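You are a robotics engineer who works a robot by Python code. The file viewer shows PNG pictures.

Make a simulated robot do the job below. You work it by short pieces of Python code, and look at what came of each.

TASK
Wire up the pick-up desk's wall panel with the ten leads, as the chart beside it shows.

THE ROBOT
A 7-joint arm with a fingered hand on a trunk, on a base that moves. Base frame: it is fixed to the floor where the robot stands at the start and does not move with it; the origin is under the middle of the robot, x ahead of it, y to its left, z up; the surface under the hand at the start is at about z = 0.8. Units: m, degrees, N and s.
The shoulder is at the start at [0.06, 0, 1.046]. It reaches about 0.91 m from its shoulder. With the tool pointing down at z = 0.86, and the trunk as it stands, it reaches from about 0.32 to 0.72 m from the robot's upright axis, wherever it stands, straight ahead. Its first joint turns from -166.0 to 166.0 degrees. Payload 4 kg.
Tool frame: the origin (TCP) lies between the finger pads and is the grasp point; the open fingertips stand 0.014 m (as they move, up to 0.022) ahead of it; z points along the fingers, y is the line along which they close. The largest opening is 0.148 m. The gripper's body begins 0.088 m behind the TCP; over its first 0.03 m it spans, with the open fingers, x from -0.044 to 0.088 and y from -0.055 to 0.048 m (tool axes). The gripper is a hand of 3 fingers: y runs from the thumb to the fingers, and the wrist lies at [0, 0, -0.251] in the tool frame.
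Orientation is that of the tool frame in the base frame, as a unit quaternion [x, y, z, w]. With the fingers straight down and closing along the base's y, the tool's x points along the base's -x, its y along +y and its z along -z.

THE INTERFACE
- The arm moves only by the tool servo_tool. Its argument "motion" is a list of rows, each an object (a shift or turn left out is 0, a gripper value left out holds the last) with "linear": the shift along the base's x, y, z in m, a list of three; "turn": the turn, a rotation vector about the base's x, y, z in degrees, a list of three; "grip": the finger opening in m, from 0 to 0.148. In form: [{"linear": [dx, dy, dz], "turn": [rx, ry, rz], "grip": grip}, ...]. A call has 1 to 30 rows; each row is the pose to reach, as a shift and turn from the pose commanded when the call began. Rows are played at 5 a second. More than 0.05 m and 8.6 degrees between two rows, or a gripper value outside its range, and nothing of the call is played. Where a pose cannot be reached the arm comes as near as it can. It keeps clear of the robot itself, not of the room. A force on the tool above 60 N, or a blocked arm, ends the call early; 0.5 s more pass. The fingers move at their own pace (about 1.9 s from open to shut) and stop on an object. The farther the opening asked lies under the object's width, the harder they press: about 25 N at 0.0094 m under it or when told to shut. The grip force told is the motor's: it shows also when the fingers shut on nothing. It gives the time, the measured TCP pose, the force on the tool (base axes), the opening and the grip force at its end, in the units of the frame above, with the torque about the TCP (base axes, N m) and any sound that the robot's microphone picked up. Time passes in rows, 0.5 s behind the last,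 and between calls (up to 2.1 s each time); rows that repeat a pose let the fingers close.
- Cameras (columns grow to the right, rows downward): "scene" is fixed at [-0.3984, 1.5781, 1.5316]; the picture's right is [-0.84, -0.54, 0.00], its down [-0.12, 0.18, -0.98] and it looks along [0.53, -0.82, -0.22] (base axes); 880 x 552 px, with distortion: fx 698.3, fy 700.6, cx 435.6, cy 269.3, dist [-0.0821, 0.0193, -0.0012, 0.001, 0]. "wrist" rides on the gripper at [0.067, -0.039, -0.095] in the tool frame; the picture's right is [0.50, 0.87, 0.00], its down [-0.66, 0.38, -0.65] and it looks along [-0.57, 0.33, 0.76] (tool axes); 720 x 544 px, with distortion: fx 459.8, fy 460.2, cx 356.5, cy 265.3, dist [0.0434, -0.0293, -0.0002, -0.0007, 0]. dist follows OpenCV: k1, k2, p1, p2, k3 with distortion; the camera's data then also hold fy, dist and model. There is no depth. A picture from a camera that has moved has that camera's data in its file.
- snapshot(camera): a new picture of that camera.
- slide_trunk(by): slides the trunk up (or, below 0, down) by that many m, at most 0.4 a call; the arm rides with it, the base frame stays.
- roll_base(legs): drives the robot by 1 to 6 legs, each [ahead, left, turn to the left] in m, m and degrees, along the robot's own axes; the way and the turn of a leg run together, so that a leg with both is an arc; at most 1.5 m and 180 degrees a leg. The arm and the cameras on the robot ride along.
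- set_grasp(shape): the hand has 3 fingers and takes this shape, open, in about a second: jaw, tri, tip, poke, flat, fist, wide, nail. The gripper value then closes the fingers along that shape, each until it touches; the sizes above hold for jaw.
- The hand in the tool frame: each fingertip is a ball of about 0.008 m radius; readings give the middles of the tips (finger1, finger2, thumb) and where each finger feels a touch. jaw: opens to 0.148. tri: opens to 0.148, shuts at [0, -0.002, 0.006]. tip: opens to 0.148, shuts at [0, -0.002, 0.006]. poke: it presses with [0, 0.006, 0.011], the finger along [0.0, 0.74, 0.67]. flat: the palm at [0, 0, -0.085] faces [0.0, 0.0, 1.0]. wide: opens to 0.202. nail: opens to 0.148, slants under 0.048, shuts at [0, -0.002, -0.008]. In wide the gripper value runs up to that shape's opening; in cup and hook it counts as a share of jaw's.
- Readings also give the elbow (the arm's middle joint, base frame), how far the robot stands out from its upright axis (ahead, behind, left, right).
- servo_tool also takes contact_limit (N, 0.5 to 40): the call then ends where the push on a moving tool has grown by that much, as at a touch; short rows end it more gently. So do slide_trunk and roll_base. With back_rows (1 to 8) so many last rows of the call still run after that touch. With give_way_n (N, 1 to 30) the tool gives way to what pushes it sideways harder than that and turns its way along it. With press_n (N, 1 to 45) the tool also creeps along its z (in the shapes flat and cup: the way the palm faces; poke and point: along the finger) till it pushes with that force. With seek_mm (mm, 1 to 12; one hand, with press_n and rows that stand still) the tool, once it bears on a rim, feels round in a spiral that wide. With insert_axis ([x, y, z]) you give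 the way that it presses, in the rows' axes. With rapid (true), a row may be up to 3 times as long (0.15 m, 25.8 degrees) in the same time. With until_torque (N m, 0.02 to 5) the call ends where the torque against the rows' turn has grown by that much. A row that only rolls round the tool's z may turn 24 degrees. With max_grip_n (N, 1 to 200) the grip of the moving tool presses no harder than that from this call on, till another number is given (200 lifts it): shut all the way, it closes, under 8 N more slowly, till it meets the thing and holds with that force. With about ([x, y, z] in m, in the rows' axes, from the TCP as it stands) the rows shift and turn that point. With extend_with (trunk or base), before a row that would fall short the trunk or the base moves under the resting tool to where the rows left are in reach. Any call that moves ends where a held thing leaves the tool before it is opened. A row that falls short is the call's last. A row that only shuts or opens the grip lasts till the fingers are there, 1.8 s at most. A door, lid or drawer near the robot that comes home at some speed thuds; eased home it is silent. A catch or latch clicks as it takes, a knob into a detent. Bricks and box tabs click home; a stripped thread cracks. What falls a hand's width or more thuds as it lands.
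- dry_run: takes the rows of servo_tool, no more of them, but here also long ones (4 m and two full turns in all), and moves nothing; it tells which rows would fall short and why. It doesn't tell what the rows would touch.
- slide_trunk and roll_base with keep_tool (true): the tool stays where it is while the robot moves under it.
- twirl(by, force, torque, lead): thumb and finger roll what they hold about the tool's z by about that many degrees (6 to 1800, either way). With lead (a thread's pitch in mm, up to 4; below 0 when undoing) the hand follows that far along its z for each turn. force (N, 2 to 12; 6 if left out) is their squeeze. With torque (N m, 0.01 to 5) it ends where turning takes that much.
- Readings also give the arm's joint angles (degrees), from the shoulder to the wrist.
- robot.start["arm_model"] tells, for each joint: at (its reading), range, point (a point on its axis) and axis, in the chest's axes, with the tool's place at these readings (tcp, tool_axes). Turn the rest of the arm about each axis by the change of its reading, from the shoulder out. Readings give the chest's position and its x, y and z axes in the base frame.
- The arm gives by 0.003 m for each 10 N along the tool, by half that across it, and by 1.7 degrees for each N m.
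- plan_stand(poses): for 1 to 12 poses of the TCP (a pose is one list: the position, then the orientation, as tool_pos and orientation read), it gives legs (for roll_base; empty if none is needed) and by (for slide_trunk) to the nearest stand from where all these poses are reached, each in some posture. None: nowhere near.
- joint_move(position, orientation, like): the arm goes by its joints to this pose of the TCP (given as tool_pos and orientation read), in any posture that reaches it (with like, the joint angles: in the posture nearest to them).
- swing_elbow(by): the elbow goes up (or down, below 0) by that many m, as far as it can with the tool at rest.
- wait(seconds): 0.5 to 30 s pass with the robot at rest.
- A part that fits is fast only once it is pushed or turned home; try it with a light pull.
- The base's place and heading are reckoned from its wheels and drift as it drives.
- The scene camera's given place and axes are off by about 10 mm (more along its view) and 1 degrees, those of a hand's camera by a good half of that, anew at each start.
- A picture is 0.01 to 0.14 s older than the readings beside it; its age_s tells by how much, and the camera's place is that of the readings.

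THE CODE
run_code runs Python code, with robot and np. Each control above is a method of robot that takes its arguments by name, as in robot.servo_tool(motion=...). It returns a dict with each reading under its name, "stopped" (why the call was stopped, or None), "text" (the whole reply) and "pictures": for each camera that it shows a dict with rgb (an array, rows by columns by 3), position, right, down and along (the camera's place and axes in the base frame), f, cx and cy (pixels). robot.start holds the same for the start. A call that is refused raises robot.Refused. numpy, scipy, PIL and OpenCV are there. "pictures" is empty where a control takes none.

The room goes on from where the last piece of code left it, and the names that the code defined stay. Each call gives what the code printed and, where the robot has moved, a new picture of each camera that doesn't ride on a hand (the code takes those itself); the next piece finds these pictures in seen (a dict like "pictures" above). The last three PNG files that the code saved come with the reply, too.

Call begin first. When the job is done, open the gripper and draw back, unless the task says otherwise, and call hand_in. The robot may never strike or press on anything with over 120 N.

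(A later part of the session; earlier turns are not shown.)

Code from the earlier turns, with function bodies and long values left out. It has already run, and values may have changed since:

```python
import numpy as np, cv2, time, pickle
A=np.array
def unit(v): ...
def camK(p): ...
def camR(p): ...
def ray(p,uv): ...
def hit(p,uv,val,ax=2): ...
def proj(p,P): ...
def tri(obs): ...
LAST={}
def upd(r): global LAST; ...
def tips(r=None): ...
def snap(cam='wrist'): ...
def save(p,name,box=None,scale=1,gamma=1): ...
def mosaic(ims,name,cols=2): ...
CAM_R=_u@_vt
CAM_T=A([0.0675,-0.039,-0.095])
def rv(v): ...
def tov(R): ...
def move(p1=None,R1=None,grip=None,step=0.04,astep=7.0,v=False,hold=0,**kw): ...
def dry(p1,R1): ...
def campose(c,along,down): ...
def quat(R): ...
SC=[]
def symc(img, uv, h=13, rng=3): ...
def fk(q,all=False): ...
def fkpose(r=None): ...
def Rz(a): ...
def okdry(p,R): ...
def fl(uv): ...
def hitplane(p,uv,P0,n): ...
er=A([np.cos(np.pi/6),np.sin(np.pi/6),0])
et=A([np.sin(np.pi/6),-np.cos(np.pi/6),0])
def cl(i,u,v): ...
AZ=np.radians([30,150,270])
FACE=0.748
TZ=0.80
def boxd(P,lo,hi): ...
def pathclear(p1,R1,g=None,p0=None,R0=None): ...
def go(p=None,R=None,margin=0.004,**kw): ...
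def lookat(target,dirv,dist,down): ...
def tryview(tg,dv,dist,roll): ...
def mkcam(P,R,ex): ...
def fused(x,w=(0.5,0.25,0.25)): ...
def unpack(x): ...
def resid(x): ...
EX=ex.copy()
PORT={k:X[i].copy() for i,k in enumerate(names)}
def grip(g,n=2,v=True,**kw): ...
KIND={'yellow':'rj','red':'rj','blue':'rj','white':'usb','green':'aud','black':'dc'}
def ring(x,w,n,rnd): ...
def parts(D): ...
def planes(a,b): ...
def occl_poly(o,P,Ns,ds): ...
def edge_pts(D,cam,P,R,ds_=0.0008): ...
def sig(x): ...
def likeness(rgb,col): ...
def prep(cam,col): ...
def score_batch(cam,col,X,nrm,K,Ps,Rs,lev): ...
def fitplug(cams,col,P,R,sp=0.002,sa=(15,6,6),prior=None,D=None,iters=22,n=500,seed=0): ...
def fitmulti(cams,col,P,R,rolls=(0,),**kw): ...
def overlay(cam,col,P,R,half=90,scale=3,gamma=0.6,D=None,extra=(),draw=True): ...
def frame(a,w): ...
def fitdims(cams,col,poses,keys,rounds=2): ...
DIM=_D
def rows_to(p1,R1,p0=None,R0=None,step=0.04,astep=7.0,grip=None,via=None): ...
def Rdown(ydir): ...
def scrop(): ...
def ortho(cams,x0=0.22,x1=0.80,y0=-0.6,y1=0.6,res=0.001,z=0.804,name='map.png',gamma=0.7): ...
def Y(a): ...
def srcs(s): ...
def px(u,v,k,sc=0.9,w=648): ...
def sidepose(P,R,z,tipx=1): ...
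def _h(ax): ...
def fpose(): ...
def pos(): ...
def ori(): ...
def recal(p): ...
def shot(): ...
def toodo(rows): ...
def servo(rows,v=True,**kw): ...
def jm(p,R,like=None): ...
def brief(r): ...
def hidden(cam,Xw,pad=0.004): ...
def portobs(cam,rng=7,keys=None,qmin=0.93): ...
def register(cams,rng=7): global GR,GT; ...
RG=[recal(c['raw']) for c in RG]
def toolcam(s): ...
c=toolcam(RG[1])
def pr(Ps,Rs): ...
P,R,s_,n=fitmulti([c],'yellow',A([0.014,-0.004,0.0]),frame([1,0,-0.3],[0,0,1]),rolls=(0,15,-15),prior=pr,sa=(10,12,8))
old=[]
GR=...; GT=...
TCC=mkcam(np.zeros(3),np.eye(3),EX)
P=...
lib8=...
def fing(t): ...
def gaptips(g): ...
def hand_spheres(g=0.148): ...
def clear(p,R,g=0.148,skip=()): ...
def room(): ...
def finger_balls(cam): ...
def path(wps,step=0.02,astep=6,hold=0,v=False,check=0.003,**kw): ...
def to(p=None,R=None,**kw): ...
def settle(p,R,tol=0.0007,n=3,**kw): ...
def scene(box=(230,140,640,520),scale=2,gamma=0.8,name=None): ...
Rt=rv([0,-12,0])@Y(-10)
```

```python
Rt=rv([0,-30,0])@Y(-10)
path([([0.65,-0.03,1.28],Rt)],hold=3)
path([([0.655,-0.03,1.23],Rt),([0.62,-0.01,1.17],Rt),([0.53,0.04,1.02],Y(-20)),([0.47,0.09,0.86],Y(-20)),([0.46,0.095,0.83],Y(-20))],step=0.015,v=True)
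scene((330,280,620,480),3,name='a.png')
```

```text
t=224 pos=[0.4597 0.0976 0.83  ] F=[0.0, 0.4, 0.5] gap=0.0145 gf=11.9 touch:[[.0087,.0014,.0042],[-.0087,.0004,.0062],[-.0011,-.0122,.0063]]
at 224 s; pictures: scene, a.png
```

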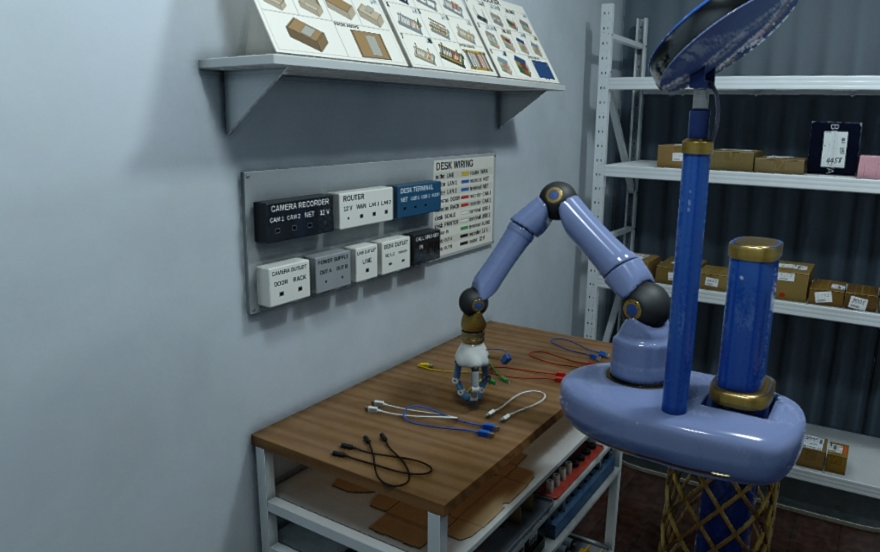

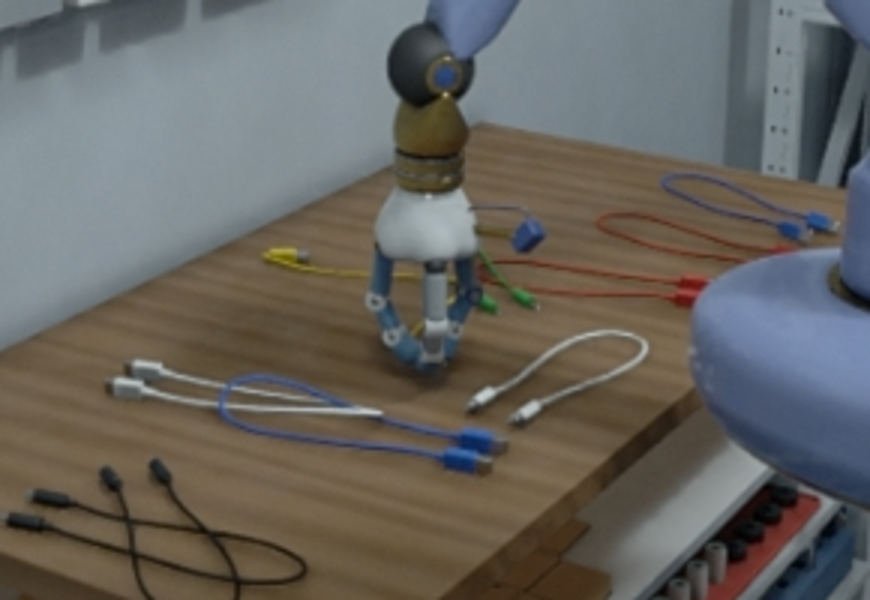

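```python
to([0.46,0.095,0.814],Y(-20),step=0.003,contact_limit=2.5,check=None,v=True)
grip(0.034); to(pos()+[0,0,0.05],check=None,step=0.015)
def views(tgt,yaws,dist=0.17,g=0.10):
    out=[]
    for a in yaws:
        R=Y(a); p=A(tgt)-R@(CAM_T+CAM_R[:,2]*dist)
        yaw_to(p,a,grip=g,hold=2); out.append(shot())
    return out
def curyaw():
    # unwrapped yaw of a roughly tool-down hand, from joint 7
    R=ori(); a=np.degrees(np.arctan2(-R[1,0],-R[0,0])); q=LAST['joint angles']; P=pos()-(GR@A(LAST['chest position'])+GT)
    est=-90+np.degrees(np.arctan2(P[1],P[0]-0.06))-q[6]
    return a+360*np.round((est-a)/360)
def yaw_to(p,a,**kw):
    a0=curyaw(); n=int(np.ceil(abs(a-a0)/90)); p0=pos(); n=max(n,1)
    return path([(p0+(A(p)-p0)*k/n,Y(a0+(a-a0)*k/n)) for k in range(1,n+1)],**{'step':0.035,'astep':8,**kw})
V=views([0.46,0.09,0.808],[-110,-200]); print(LAST['joint angles'])
mosaic([save(s,None,None,1,0.7) for s in V],'m.png',2)
```

```text
t=226 pos=[0.4609 0.0936 0.8166] F=[-0.7, 0.3, 1.3] gap=0.0147 gf=12.0 STOPPED: stopped in row 6: the force on the tool changed by as much as was asked touch:[[.0089,.001,.0038],[-.0098,.0005,.0062],[-.0007,-.0108,.0058]]
t=228 pos=[0.4609 0.0949 0.817 ] F=[-0.2, 0.05, 0.19] gap=0.0341 gf=0.1
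[-14.0, 40.5, -5.1, 108.0, 6.2, 31.7, 114.4]
at 235 s; pictures: scene, m.png
```

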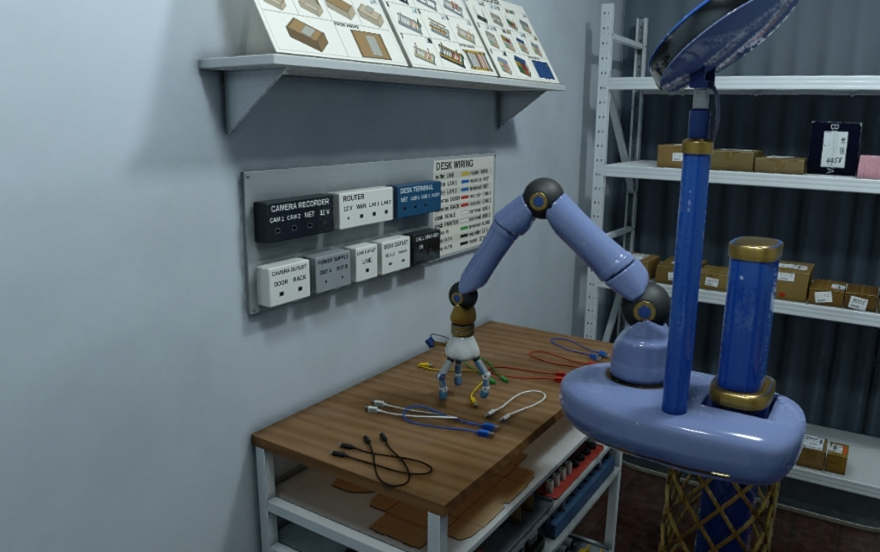

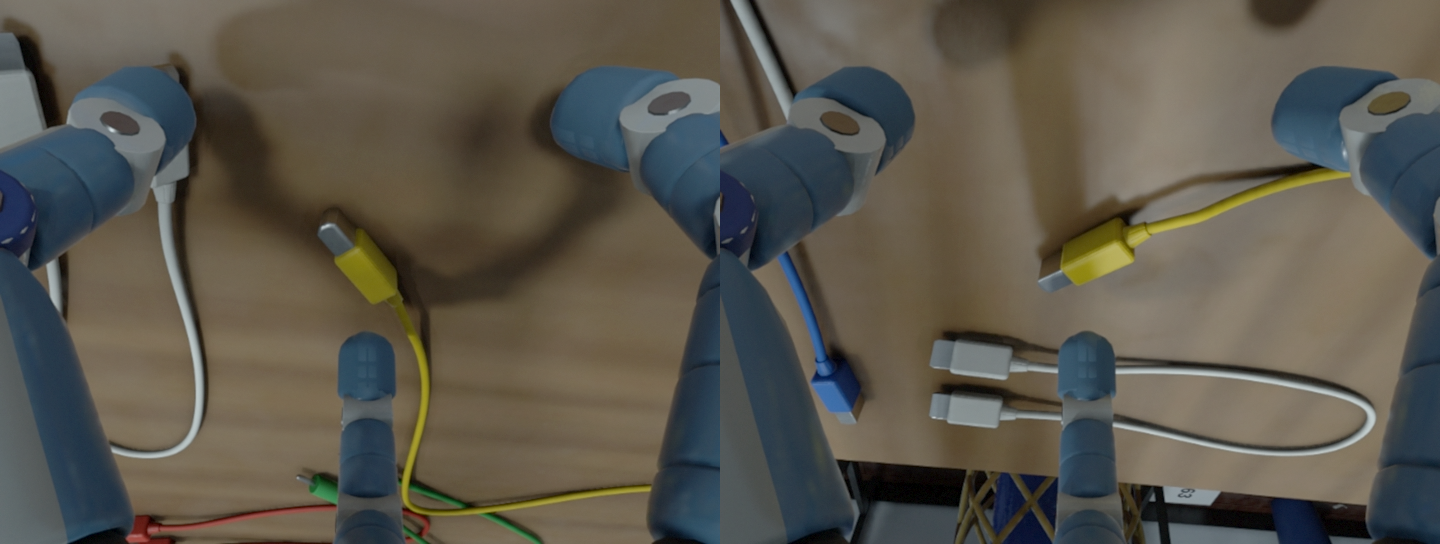

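```python
def initplug(V,front,rear,z=None,w=(0,0,1)):
    # front/rear: pixel per view (None if unseen)
    def loc(L):
        o=[(c,u) for c,u in zip(V,L) if u is not None]
        return tri(o)[0] if len(o)>1 else hit(o[0][0],o[0][1],z)
    Pf,Pb=loc(front),loc(rear); return Pf,frame(Pf-Pb,w)
def sidepose(P,R,back=0.0155,z=TZ,half=0.0056):
    a=unit([R[0,0],R[1,0],0]); c=P-back*R[:,0]
    Rg=Rdown([-a[1],a[0]]); pg=c-Rg@A([0,-0.0045,0]); pg[2]=z+0.016
    assert Rg[:,0]@a<-0.99
    return pg,Rg
def yawof(R,near):
    a=np.degrees(np.arctan2(-R[1,0],-R[0,0])); return a+360*np.round((near-a)/360)
P,R=initplug(V,[(350,247),(1067-720,266)],[(392,296),(1130-720,240)])
P,R,s_,n=fitmulti(V,'yellow',P,R,rolls=(0,25,-25)); print(P,R,s_,n)
ims=[overlay(c,'yellow',P,R,half=80) for c in V]
pg,Rg=sidepose(P,R); ya=yawof(Rg,-160); print(pg,ya)
yaw_to(pg+[0,0,0.03],ya,grip=0.032); grip(0.032,v=False); print(LAST['joint angles'])
to(pg+[0,0,0.005],Rg,step=0.01,hold=1,check=None); print(settle(pg+[0,0,0.004],Rg))
s=shot(); ims.append(overlay(s,'yellow',P,R,half=120,scale=2)); mosaic(ims,'m.png',3)
```

```text
[0.4534 0.0938 0.808 ] [[-0.7137 -0.1026  0.6929]
 [ 0.6909  0.0601  0.7205]
 [-0.1156  0.9929  0.028 ]] 259.27206330868785 530
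[0.4613 0.0799 0.816 ] -224.07109250206602
[-17.8, 36.7, -11.1, 116.0, 14.0, 28.3, 130.1]
[-0.0006 -0.0003  0.    ]
at 240 s; pictures: scene, m.png
```

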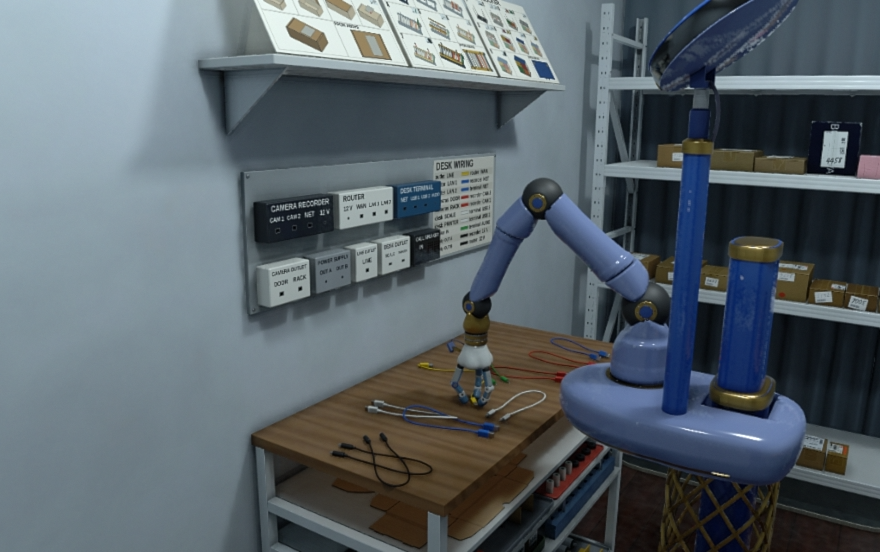

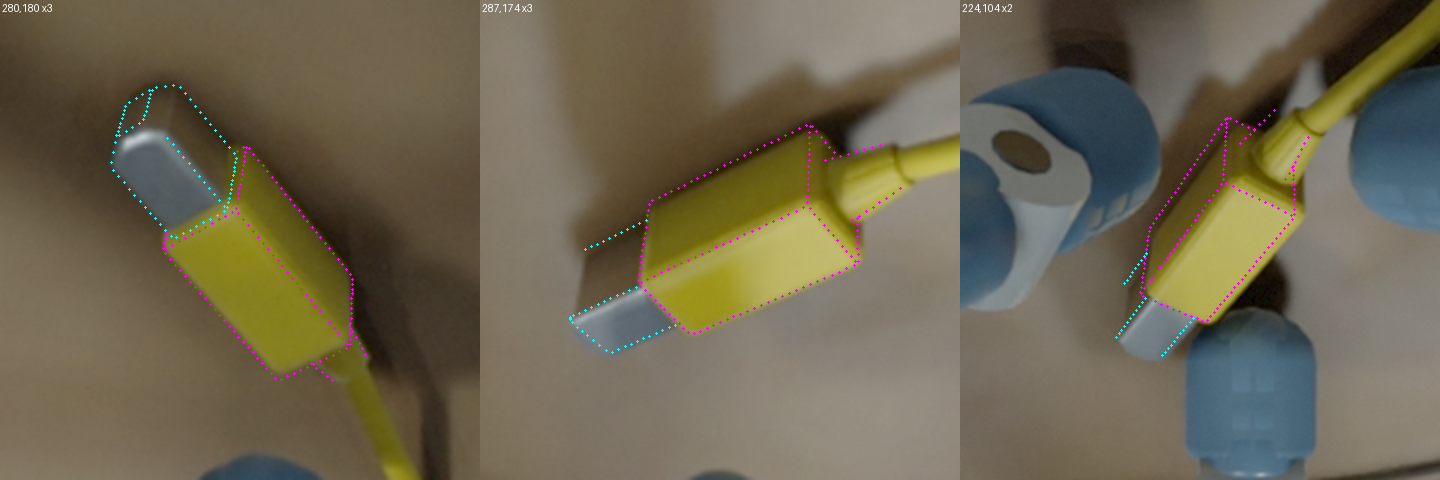

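```python
servo([{'linear':[0,0,-0.003]}],v=False)
grip(0,n=3,max_grip_n=8); print(tips())
to(pos()+[0,0,0.04],Rg,step=0.008,hold=2,check=None,v=True)
def inhand(col,P0,R0,prior=None,rolls=(0,12,-12),s=None,**kw):
    s=s or shot(); c=toolcam(s)
    P,R,sc_,n=fitmulti([c],col,A(P0,float),R0,rolls=rolls,prior=prior,**{'sa':(8,10,8),**kw}); return P,R,c,sc_/max(n,1)
def sideprior(Ps,Rs):
    t=-Ps[:,0]/Rs[:,0,0]; C=Ps+t[:,None]*Rs[:,:,0]
    return ((C[:,1]+0.0047)/0.0007)**2+((C[:,2]-0.006)/0.003)**2
Ph,Rh,c,q=inhand('yellow',[-0.0155,-0.0047,0.007],frame([-1,0,0],[0,0,1]),sideprior); print(Ph,Rh,q)
overlay(c,'yellow',Ph,Rh,half=100,scale=4).save('a.png')
```

```text
t=242 pos=[0.4611 0.0795 0.8164] F=[0.03, 0.0, 0.2] gap=0.0147 gf=6.0 touch:[[.0071,.0008,.0047],[-.0073,-.0004,.0044],[.0003,-.0114,.0047]]
[[ 0.0094  0.0069  0.0044]
 [-0.0085  0.0064  0.0032]
 [ 0.0002 -0.0128  0.0053]]
t=244 pos=[0.4604 0.0796 0.8569] F=[-0.38, 0.47, 0.13] gap=0.0141 gf=5.6 touch:[[.0069,.0007,.0053],[-.0063,-.0008,.0038],[.0001,-.0115,.0042]]
[-0.0187 -0.0083  0.0075] [[-0.975   0.0377 -0.2189]
 [-0.2199 -0.0259  0.9752]
 [ 0.0311  0.999   0.0335]] 0.5709923208427191
at 244 s; pictures: scene, a.png
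```

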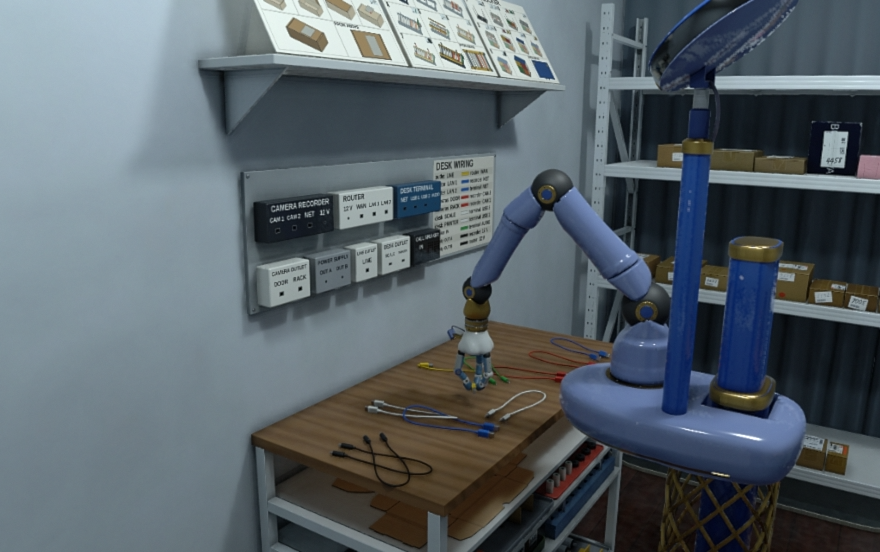

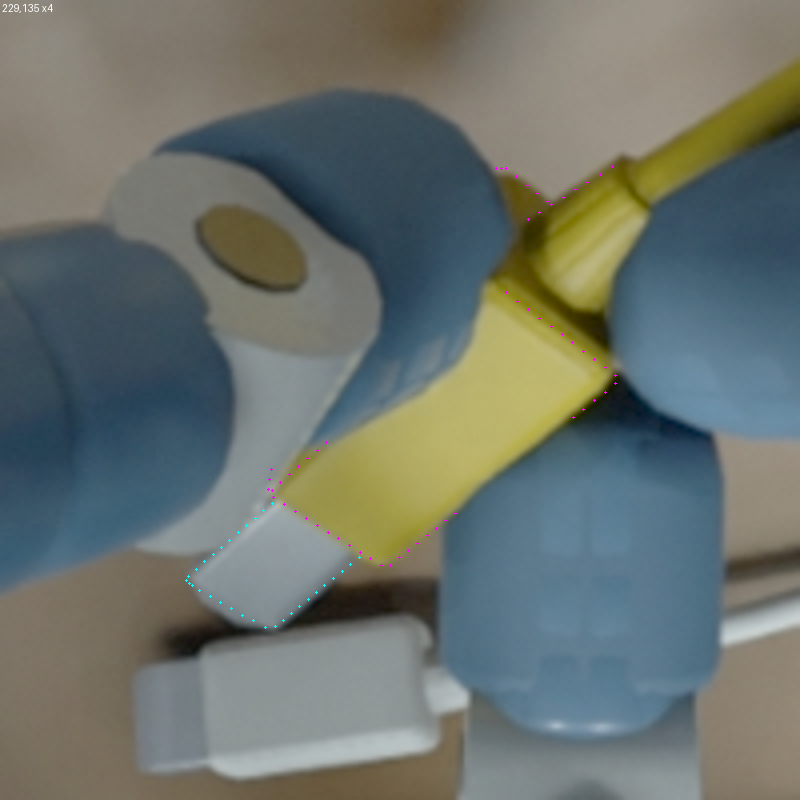

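```python
lib9=r'''
ZB=1.110
def wipe_plan(Ph,Rh,col,y0,thetas,tp,cl=0.0025,Cp=None):
    D=DIM[KIND[col]]; a0=Rh[:,0].copy(); th0=np.degrees(np.arcsin(a0[2])); a0[2]=0; a0=unit(a0); z=A([0,0,1.]); n=np.cross(a0,z)
    if Cp is None: Cp=A([0,-0.0042,0.0045])
    b0=np.cross(n,Rh[:,0]); s_end=(Ph-Cp)@Rh[:,0]+D['T']; off=(Ph-Cp)@b0
    hh=(D['tw']/2*abs(Rh[:,1]@b0)+D['tn']/2*abs(Rh[:,2]@b0)) if not D['rnd'] else D['tw']/2
    az0=np.degrees(np.arctan2(a0[1],a0[0]))%360; out=[]
    for th in thetas:
        pit=max(th,20.); yw=(208-az0)*np.clip((70-th)/45,0,1)
        # hand: a0 -> +X, z -> -Z, then yaw so that az 208 faces the wall, then pitch
        B=np.stack([A([1.,0,0]),np.cross([1.,0,0],[0,0,-1.]),A([0,0,-1.])],1)@np.stack([a0,n,z],1).T
        R=Rz(yw)@rv([0,-pit,0])@B
        if th<=20: R=rv([0,-pit,0])@Rz(yw)@B
        elif th<45: R2=rv([0,-pit,0])@Rz(yw)@B; R=rv(tov(R2@R.T)*(45-th)/25)@R
        t=np.radians(th); a=np.cos(t)*a0+np.sin(t)*z; b=-np.sin(t)*a0+np.cos(t)*z
        Q=Cp+(s_end-D['ch'])*a+(off-hh)*b
        p=A([FACE+D['T']-D['ch']-0.003,y0,ZB])-R@Q
        for k in range(60):
            if min(clear(p,R,tp)[0],clear(p-[0,0,0.006],R,tp)[0])>=cl: break
            p[0]-=0.0005
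        out.append((p,R,(p+R@Q)[0]-FACE,th))
    return out
'''
open('lib9.py','w').write(lib9); exec(lib9)
WP=wipe_plan(Ph,Rh,'yellow',0.03,[0,10,20,30,40,50,60,70,80,90],tips())
for p,R,ov,th in WP: print(th,p,R[:,2],R[:,1],'overlap %.4f'%ov,clear(p,R,tips()))
```

```text
0 [0.7265 0.0255 1.0999] [ 0.342   0.     -0.9397] [-0.4412  0.8829 -0.1606] overlap 0.0090 (0.0036, 'low', 16)
10 [0.7245 0.0254 1.105 ] [ 0.342   0.     -0.9397] [-0.4412  0.8829 -0.1606] overlap 0.0090 (0.0056, 'low', 16)
20 [0.7234 0.0256 1.1103] [ 0.342   0.     -0.9397] [-0.4412  0.8829 -0.1606] overlap 0.0090 (0.0068, 'low', 16)
30 [0.7226 0.0266 1.1098] [ 0.4948  0.047  -0.8677] [-0.3962  0.9009 -0.1771] overlap 0.0090 (0.009, 'low', 14)
40 [0.7219 0.0281 1.1092] [ 0.635   0.091  -0.7671] [-0.3305  0.9296 -0.1633] overlap 0.0090 (0.0098, 'low', 14)
50 [0.7215 0.0299 1.1086] [ 0.7607  0.0906 -0.6428] [-0.2559  0.9519 -0.1686] overlap 0.0090 (0.0106, 'low', 14)
60 [0.7212 0.032  1.1079] [ 0.8645  0.0513 -0.5   ] [-0.1676  0.9673 -0.1906] overlap 0.0090 (0.0113, 'low', 14)
70 [0.7212 0.0341 1.1071] [ 0.9397  0.     -0.342 ] [-0.0753  0.9755 -0.2068] overlap 0.0090 (0.0121, 'low', 14)
80 [0.7211 0.0341 1.1063] [ 0.9848  0.     -0.1736] [-0.0382  0.9755 -0.2167] overlap 0.0090 (0.0123, 'low', 14)
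90 [0.7212 0.0341 1.1055] [ 1.  0. -0.] [-0.      0.9755 -0.22  ] overlap 0.0090 (0.0126, 'low', 14)
at 244 s; pictures: none, as the robot has not moved
```

```python
grip(0,n=1,max_grip_n=12,v=False)
yaw_to([0.55,0.03,1.05],26,step=0.02,astep=7)
p,R=WP[0][:2]
to(p+[-0.035,0,-0.006],R,hold=2,v=True); print(LAST['joint angles'])
Ph,Rh,c,q=inhand('yellow',Ph,Rh,sideprior); print(Ph,Rh,q)
ims=[overlay(c,'yellow',Ph,Rh,half=120,scale=2.5)]
WP=wipe_plan(Ph,Rh,'yellow',0.03,[0,10,20,30,40,50,60,70,80,90],tips()); p,R=WP[0][:2]
settle(p+[-0.02,0,-0.005],R)
to(p+[0,0,-0.005],R,step=0.004,contact_limit=3,check=0,hold=1,v=True)
s=shot(); ims.append(save(s,None,(150,100,550,500),1.5,0.7)); ims.append(scene((340,190,460,310),5)); mosaic(ims,'m.png',3)
```

```text
t=257 pos=[0.6912 0.0242 1.0933] F=[0.67, -0.01, -0.06] gap=0.0078 gf=8.1 touch:[-,[-.0029,.0027,.005],[.0,-.0111,.0057]]
[23.5, 43.0, 45.5, 66.6, -36.3, 62.4, -98.2]
[-0.0183 -0.0121  0.0044] [[-0.916   0.0154 -0.4009]
 [-0.3815 -0.3427  0.8585]
 [-0.1242  0.9393  0.3198]] 0.3727520374769114
t=261 pos=[0.7251 0.0308 1.0927] F=[0.1, 0.2, -0.2] gap=0.0078 gf=8.9 touch:[-,[-.0031,.0017,.0051],[.0002,-.0106,.0053]]
at 261 s; pictures: scene, m.png
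```

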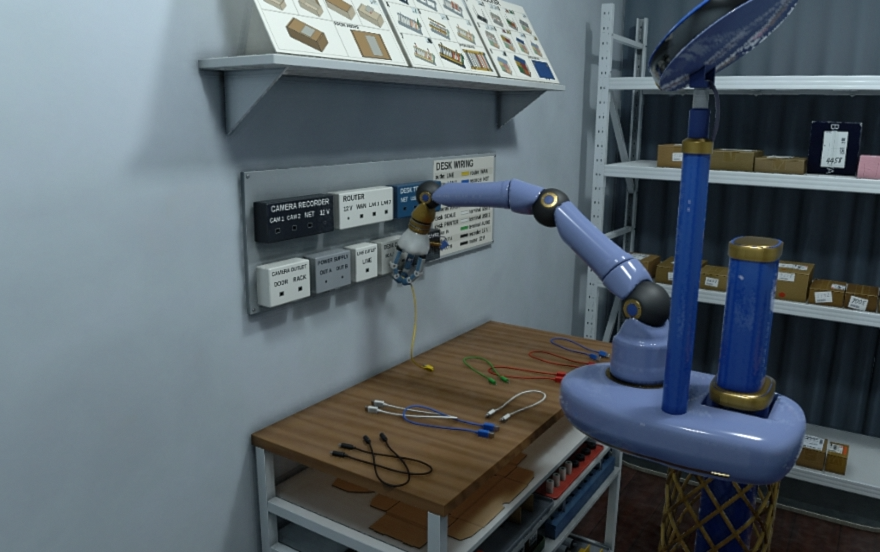

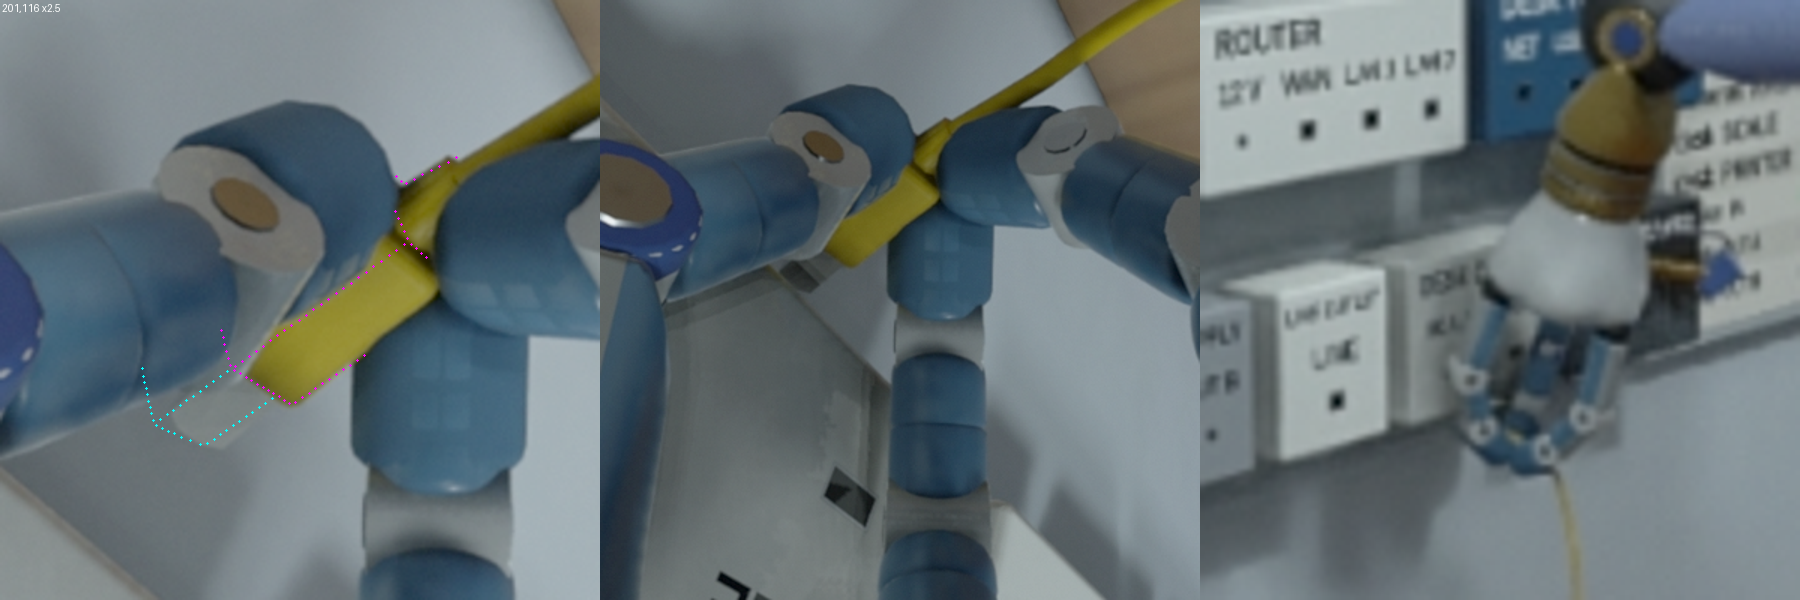

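```python
def hv(s=None,box=(170,90,570,450),sc=1.5): return save(s or shot(),None,box,sc,0.7)
ims=[]
for seg in [(0,3),(3,5),(5,7)]:
    path([w[:2] for w in WP[seg[0]:seg[1]]],step=0.002,astep=3,check=0,contact_limit=6,hold=1,v=True,max_grip_n=8); ims.append(hv())
mosaic(ims,'m.png',3)
```

```text
t=264 pos=[0.7222 0.0313 1.1086] F=[-0.8, -0.4, -2.7] gap=0.0066 gf=8.2 touch:[[.0036,.0029,.0049],[-.0032,.002,.0045],[-.0006,-.0112,.0065]]
t=266 pos=[0.7215 0.0299 1.1083] F=[-1.2, 0.8, -5.0] gap=0.0064 gf=8.1 touch:[[.0051,.0026,.0102],[-.0045,.0025,.0054],[-.0001,-.0114,.0073]]
t=268 pos=[0.7208 0.033  1.1083] F=[-0.5, -0.1, -0.3] gap=0.0000 gf=4.8 STOPPED: stopped in row 6: the held thing left the tool | heard: thud
at 268 s; pictures: scene, m.png
```

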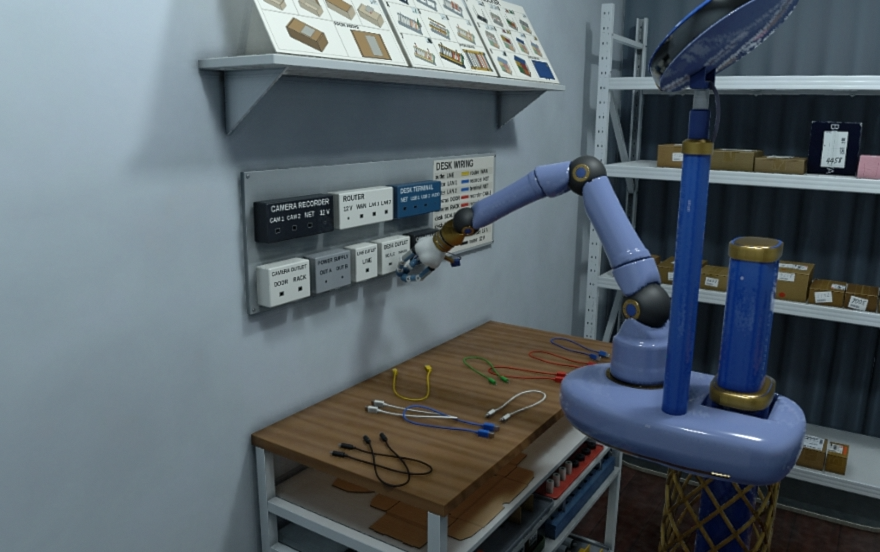

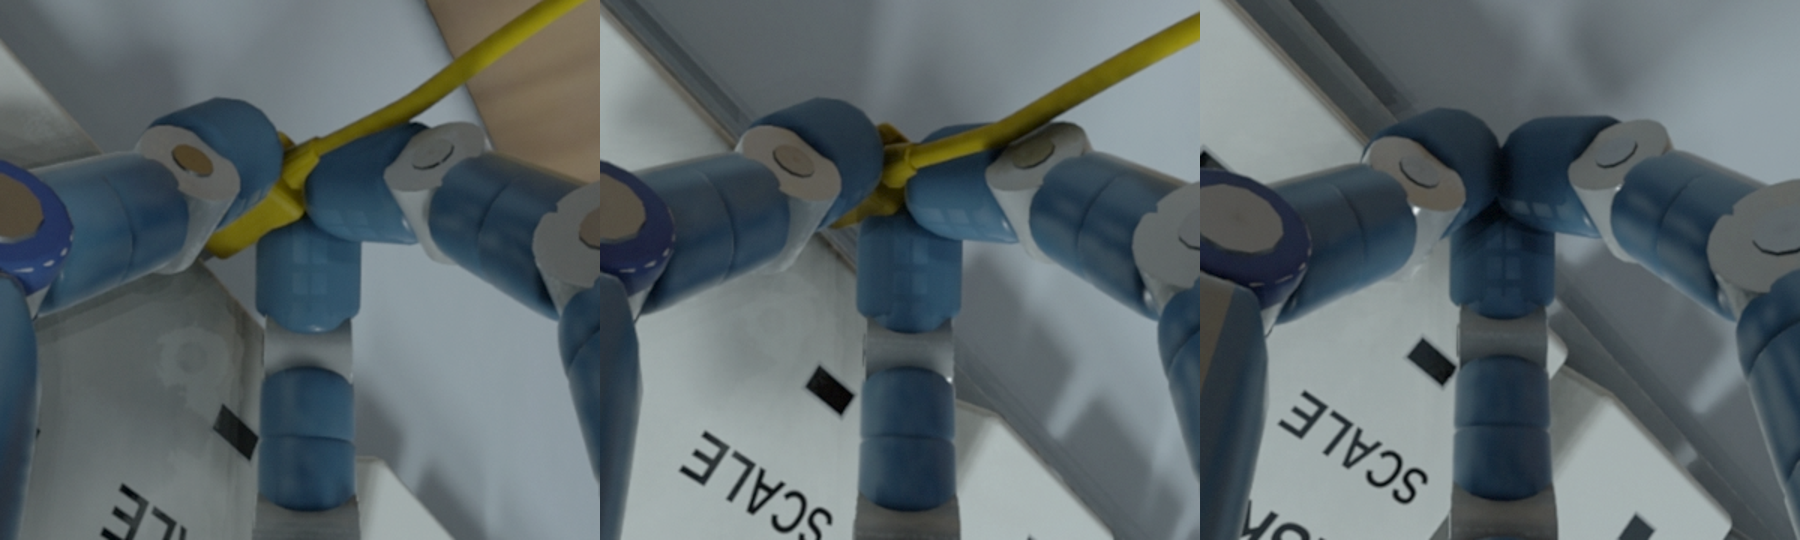

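```python
to(pos()+[-0.06,0,0],check=None)
path([([0.58,0.05,1.0],Y(0))],grip=0.13,step=0.03)
V=views([0.62,0.06,0.805],[0],dist=0.30,g=0.13)
save(V[0],'a.png',None,1.4,0.7); scene((340,330,500,430),5,name='b.png')
```

```text
at 274 s; pictures: scene, a.png, b.png
```

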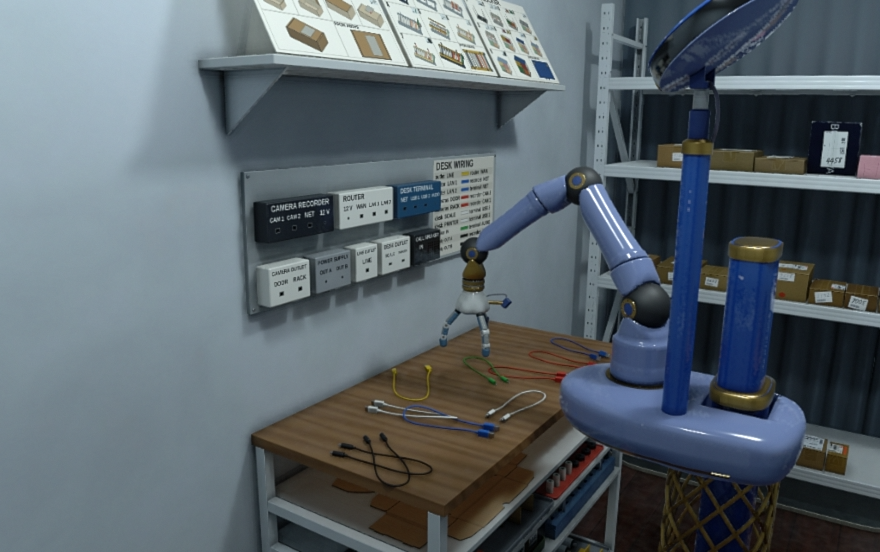

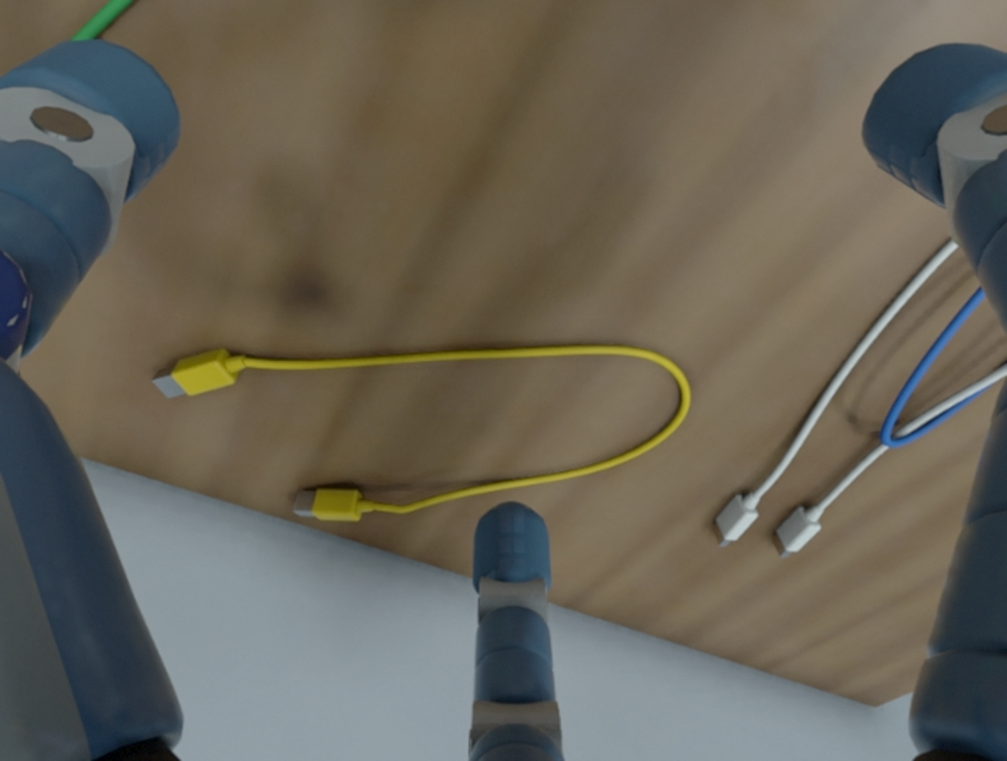

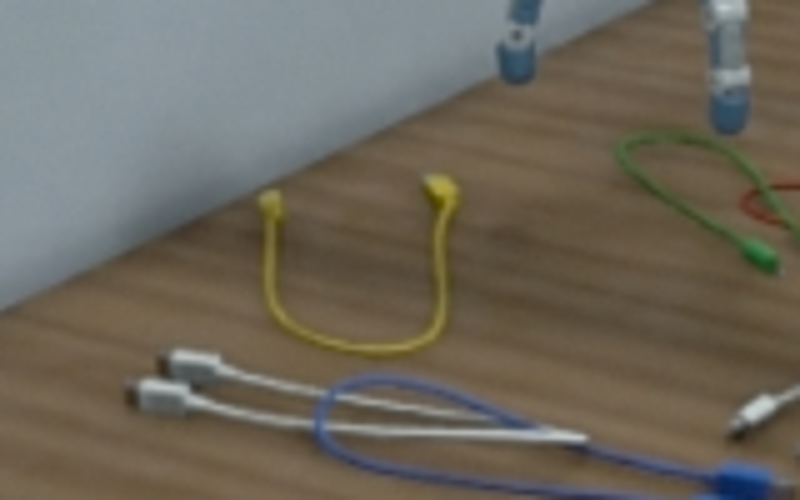

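```python
def tableplug(col,V0,front,rear,yaws=None,z=0.808,rolls=(0,25,-25,90)):
    P,R=initplug([V0],[front],[rear],z=z); print('init',P,R[:,0])
    ya=yawof(sidepose(P,R)[1],-70); 
    V=views(P-0.008*R[:,0],yaws or [ya+(70 if ya<-80 else -70),ya])
    if DIM[KIND[col]]['rnd']: rolls=(0,0)
    P,R,s_,n=fitmulti(V,col,P,R,rolls=rolls,sp=0.003); print(P,R[:,0],R[:,1],s_/n,'yaw',ya)
    return P,R,V
def sidegrab(col,P,R,back=0.012,g=0.030,force=8,dz=0.0008):
    pg,Rg=sidepose(P,R,back); ya=yawof(Rg,curyaw())
    yaw_to(pg+[0,0,0.028],ya,grip=g); grip(g,n=1,v=False)
    to(pg+[0,0,0.005],Rg,step=0.01,hold=1,check=None); settle(pg+[0,0,0.004],Rg)
    s=shot(); im=overlay(s,col,P,R,half=120,scale=2)
    servo([{'linear':[0,0,dz-0.004]}],v=False)
    grip(0,n=3,max_grip_n=force)
    to(pos()+[0,0,0.04],Rg,step=0.008,hold=2,check=None,v=True)
    Ph,Rh,c,q=inhand(col,[-back,-0.0047,0.007],frame([-1,0,0],[0,0,1]),sideprior); print('in hand',Ph,Rh[:,0],Rh[:,1],q)
    return Ph,Rh,[im,overlay(c,col,Ph,Rh,half=100,scale=2.4)]
P,R,V=tableplug('yellow',V[0],A((178,378))/1.4,A((232,364))/1.4)
mosaic([overlay(c,'yellow',P,R,half=80) for c in V],'m.png',2)
```

```text
init [ 0.7077 -0.0684  0.808 ] [ 0.7385 -0.6742  0.    ]
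[ 0.7088 -0.0665  0.8061] [ 0.753  -0.6579  0.0075] [-0.6579 -0.7531 -0.0059] 0.5775482433370616 yaw -42.393023563325606
at 280 s; pictures: scene, m.png
```

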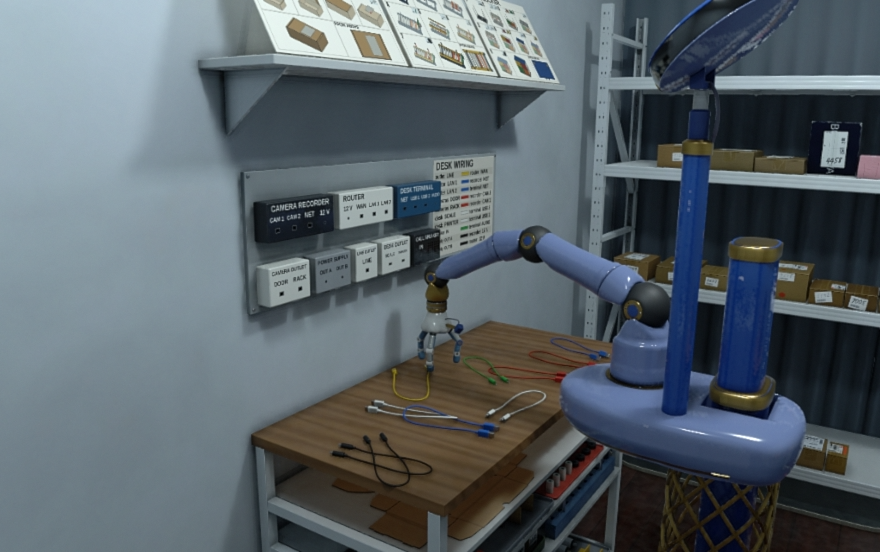

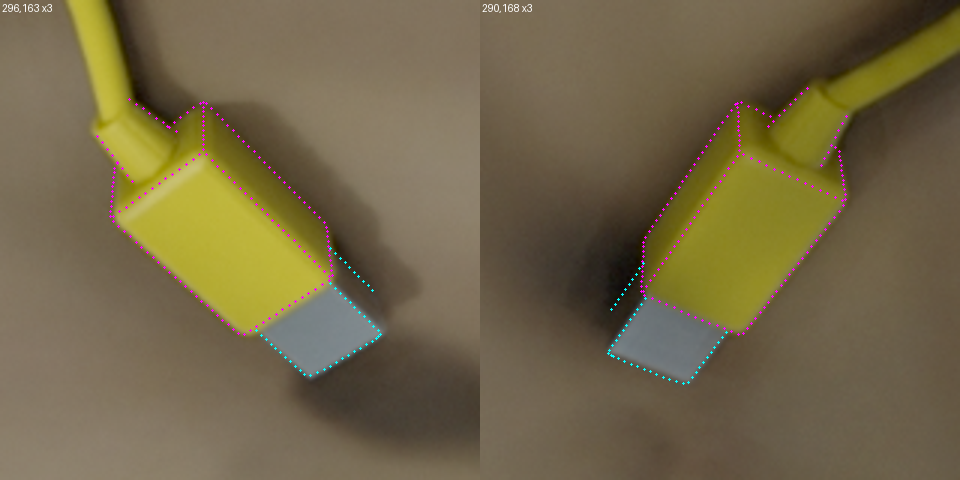

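```python
to(pos()+[-0.03,0,0.02])
r=upd(robot.set_grasp(shape='nail')); grip(0.032); print(tips())
pg,Rg=sidepose(P,R,0.012); 
to(pg+[0,0,0.02],Rg,check=None); 
to(pg+[0,0,-0.006],Rg,check=None,step=0.008,hold=1); settle(pg+[0,0,-0.006],Rg)
r=to(pg+[0,0,-0.02],Rg,check=None,step=0.002,contact_limit=2.5,v=True); print(tips())
s=shot(); overlay(s,'yellow',P,R,half=170,scale=2.5).save('a.png')
```

```text
t=285 pos=[ 0.6389 -0.0557  0.8615] F=[-0.21, 0.13, 0.01] gap=0.0318 gf=0.0
[[ 0.0195  0.0124 -0.0088]
 [-0.0202  0.0117 -0.0089]
 [ 0.0007 -0.0255 -0.0079]]
t=291 pos=[ 0.7028 -0.0541  0.8003] F=[-0.9, 0.8, 2.1] gap=0.0322 gf=0.1 STOPPED: stopped in row 8: the force on the tool changed by as much as was asked touch:[[.0168,.0108,.0005],-,[.0002,-.0237,-.0003]]
[[ 0.0212  0.0116 -0.0086]
 [-0.0209  0.0116 -0.0076]
 [-0.0002 -0.0239 -0.0078]]
at 291 s; pictures: scene, a.png
```

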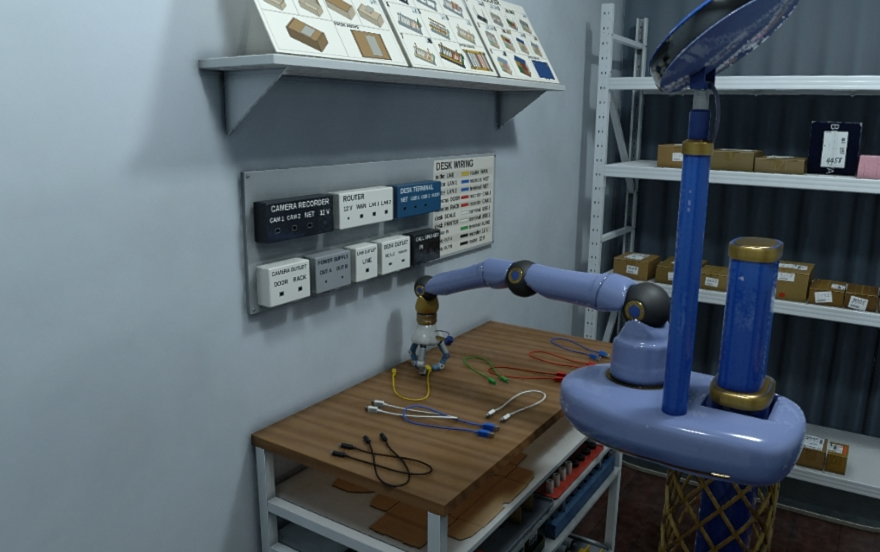

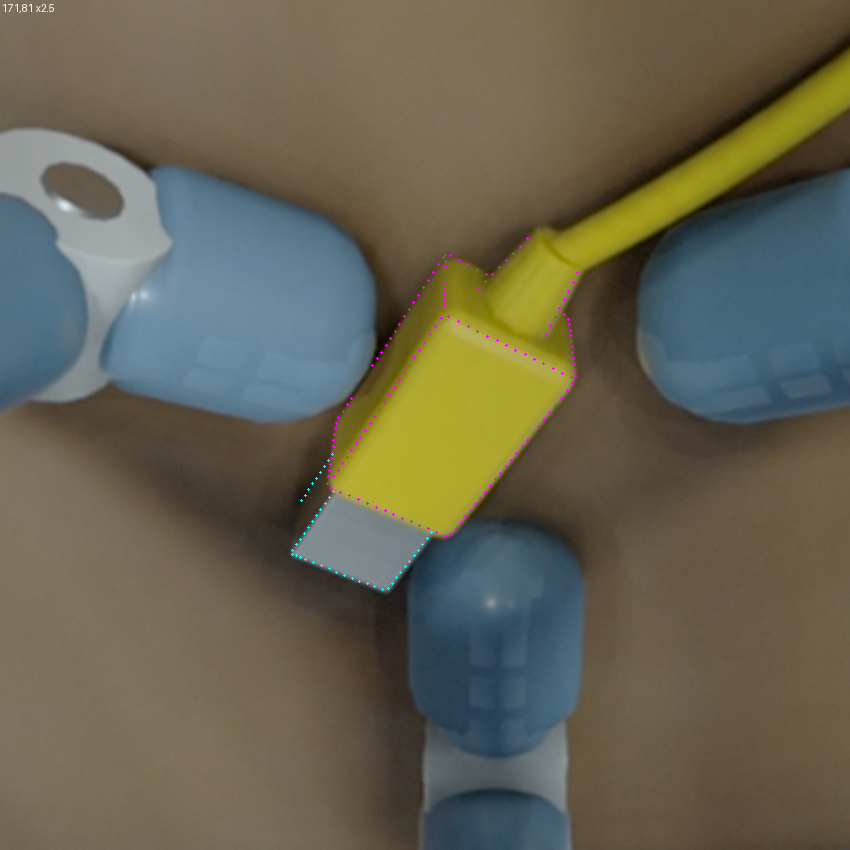

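```python
r=servo([{'grip':0.0}]*3,max_grip_n=5,press_n=3); print(tips()); s1=shot()
to(pos()+[-0.005,0,0.04],Rg,step=0.008,hold=2,check=None,v=True); print(tips()); s2=shot()
def sideprior2(Ps,Rs):
    t=-Ps[:,0]/Rs[:,0,0]; C=Ps+t[:,None]*Rs[:,:,0]
    return ((C[:,1]+0.0047)/0.001)**2+((C[:,2]+0.007)/0.005)**2
Ph,Rh,c,q=inhand('yellow',[-0.012,-0.0047,-0.007],frame([-1,0,0],[0,1,0]),sideprior2,s=s2,rolls=(0,25,-25)); print(Ph,Rh,q)
mosaic([hv(s1),hv(s2),overlay(c,'yellow',Ph,Rh,half=100,scale=2.7)],'m.png',3)
```

```text
t=293 pos=[ 0.7025 -0.0535  0.7992] F=[-0.08, -0.1, 2.25] gap=0.0200 gf=3.5 touch:[[.0107,.0044,-.0075],[-.0113,.0018,-.0069],[-.0006,-.0139,-.0069]]
[[ 0.0139  0.0101 -0.008 ]
 [-0.0132  0.0083 -0.009 ]
 [ 0.0008 -0.018  -0.0093]]
t=295 pos=[ 0.6991 -0.0537  0.8385] F=[-0.33, 0.28, -0.16] gap=0.0179 gf=4.0 touch:[[.0093,.004,-.0082],[-.0105,.0016,-.0069],[-.0013,-.0121,-.0078]]
[[ 0.0134  0.0087 -0.0089]
 [-0.0132  0.0083 -0.009 ]
 [-0.0007 -0.0185 -0.0078]]
[-0.0152 -0.0073 -0.0063] [[-0.979  -0.2033 -0.0171]
 [-0.2029  0.9789 -0.0231]
 [ 0.0214 -0.0191 -0.9996]] 0.5459746677491614
at 295 s; pictures: scene, m.png
```

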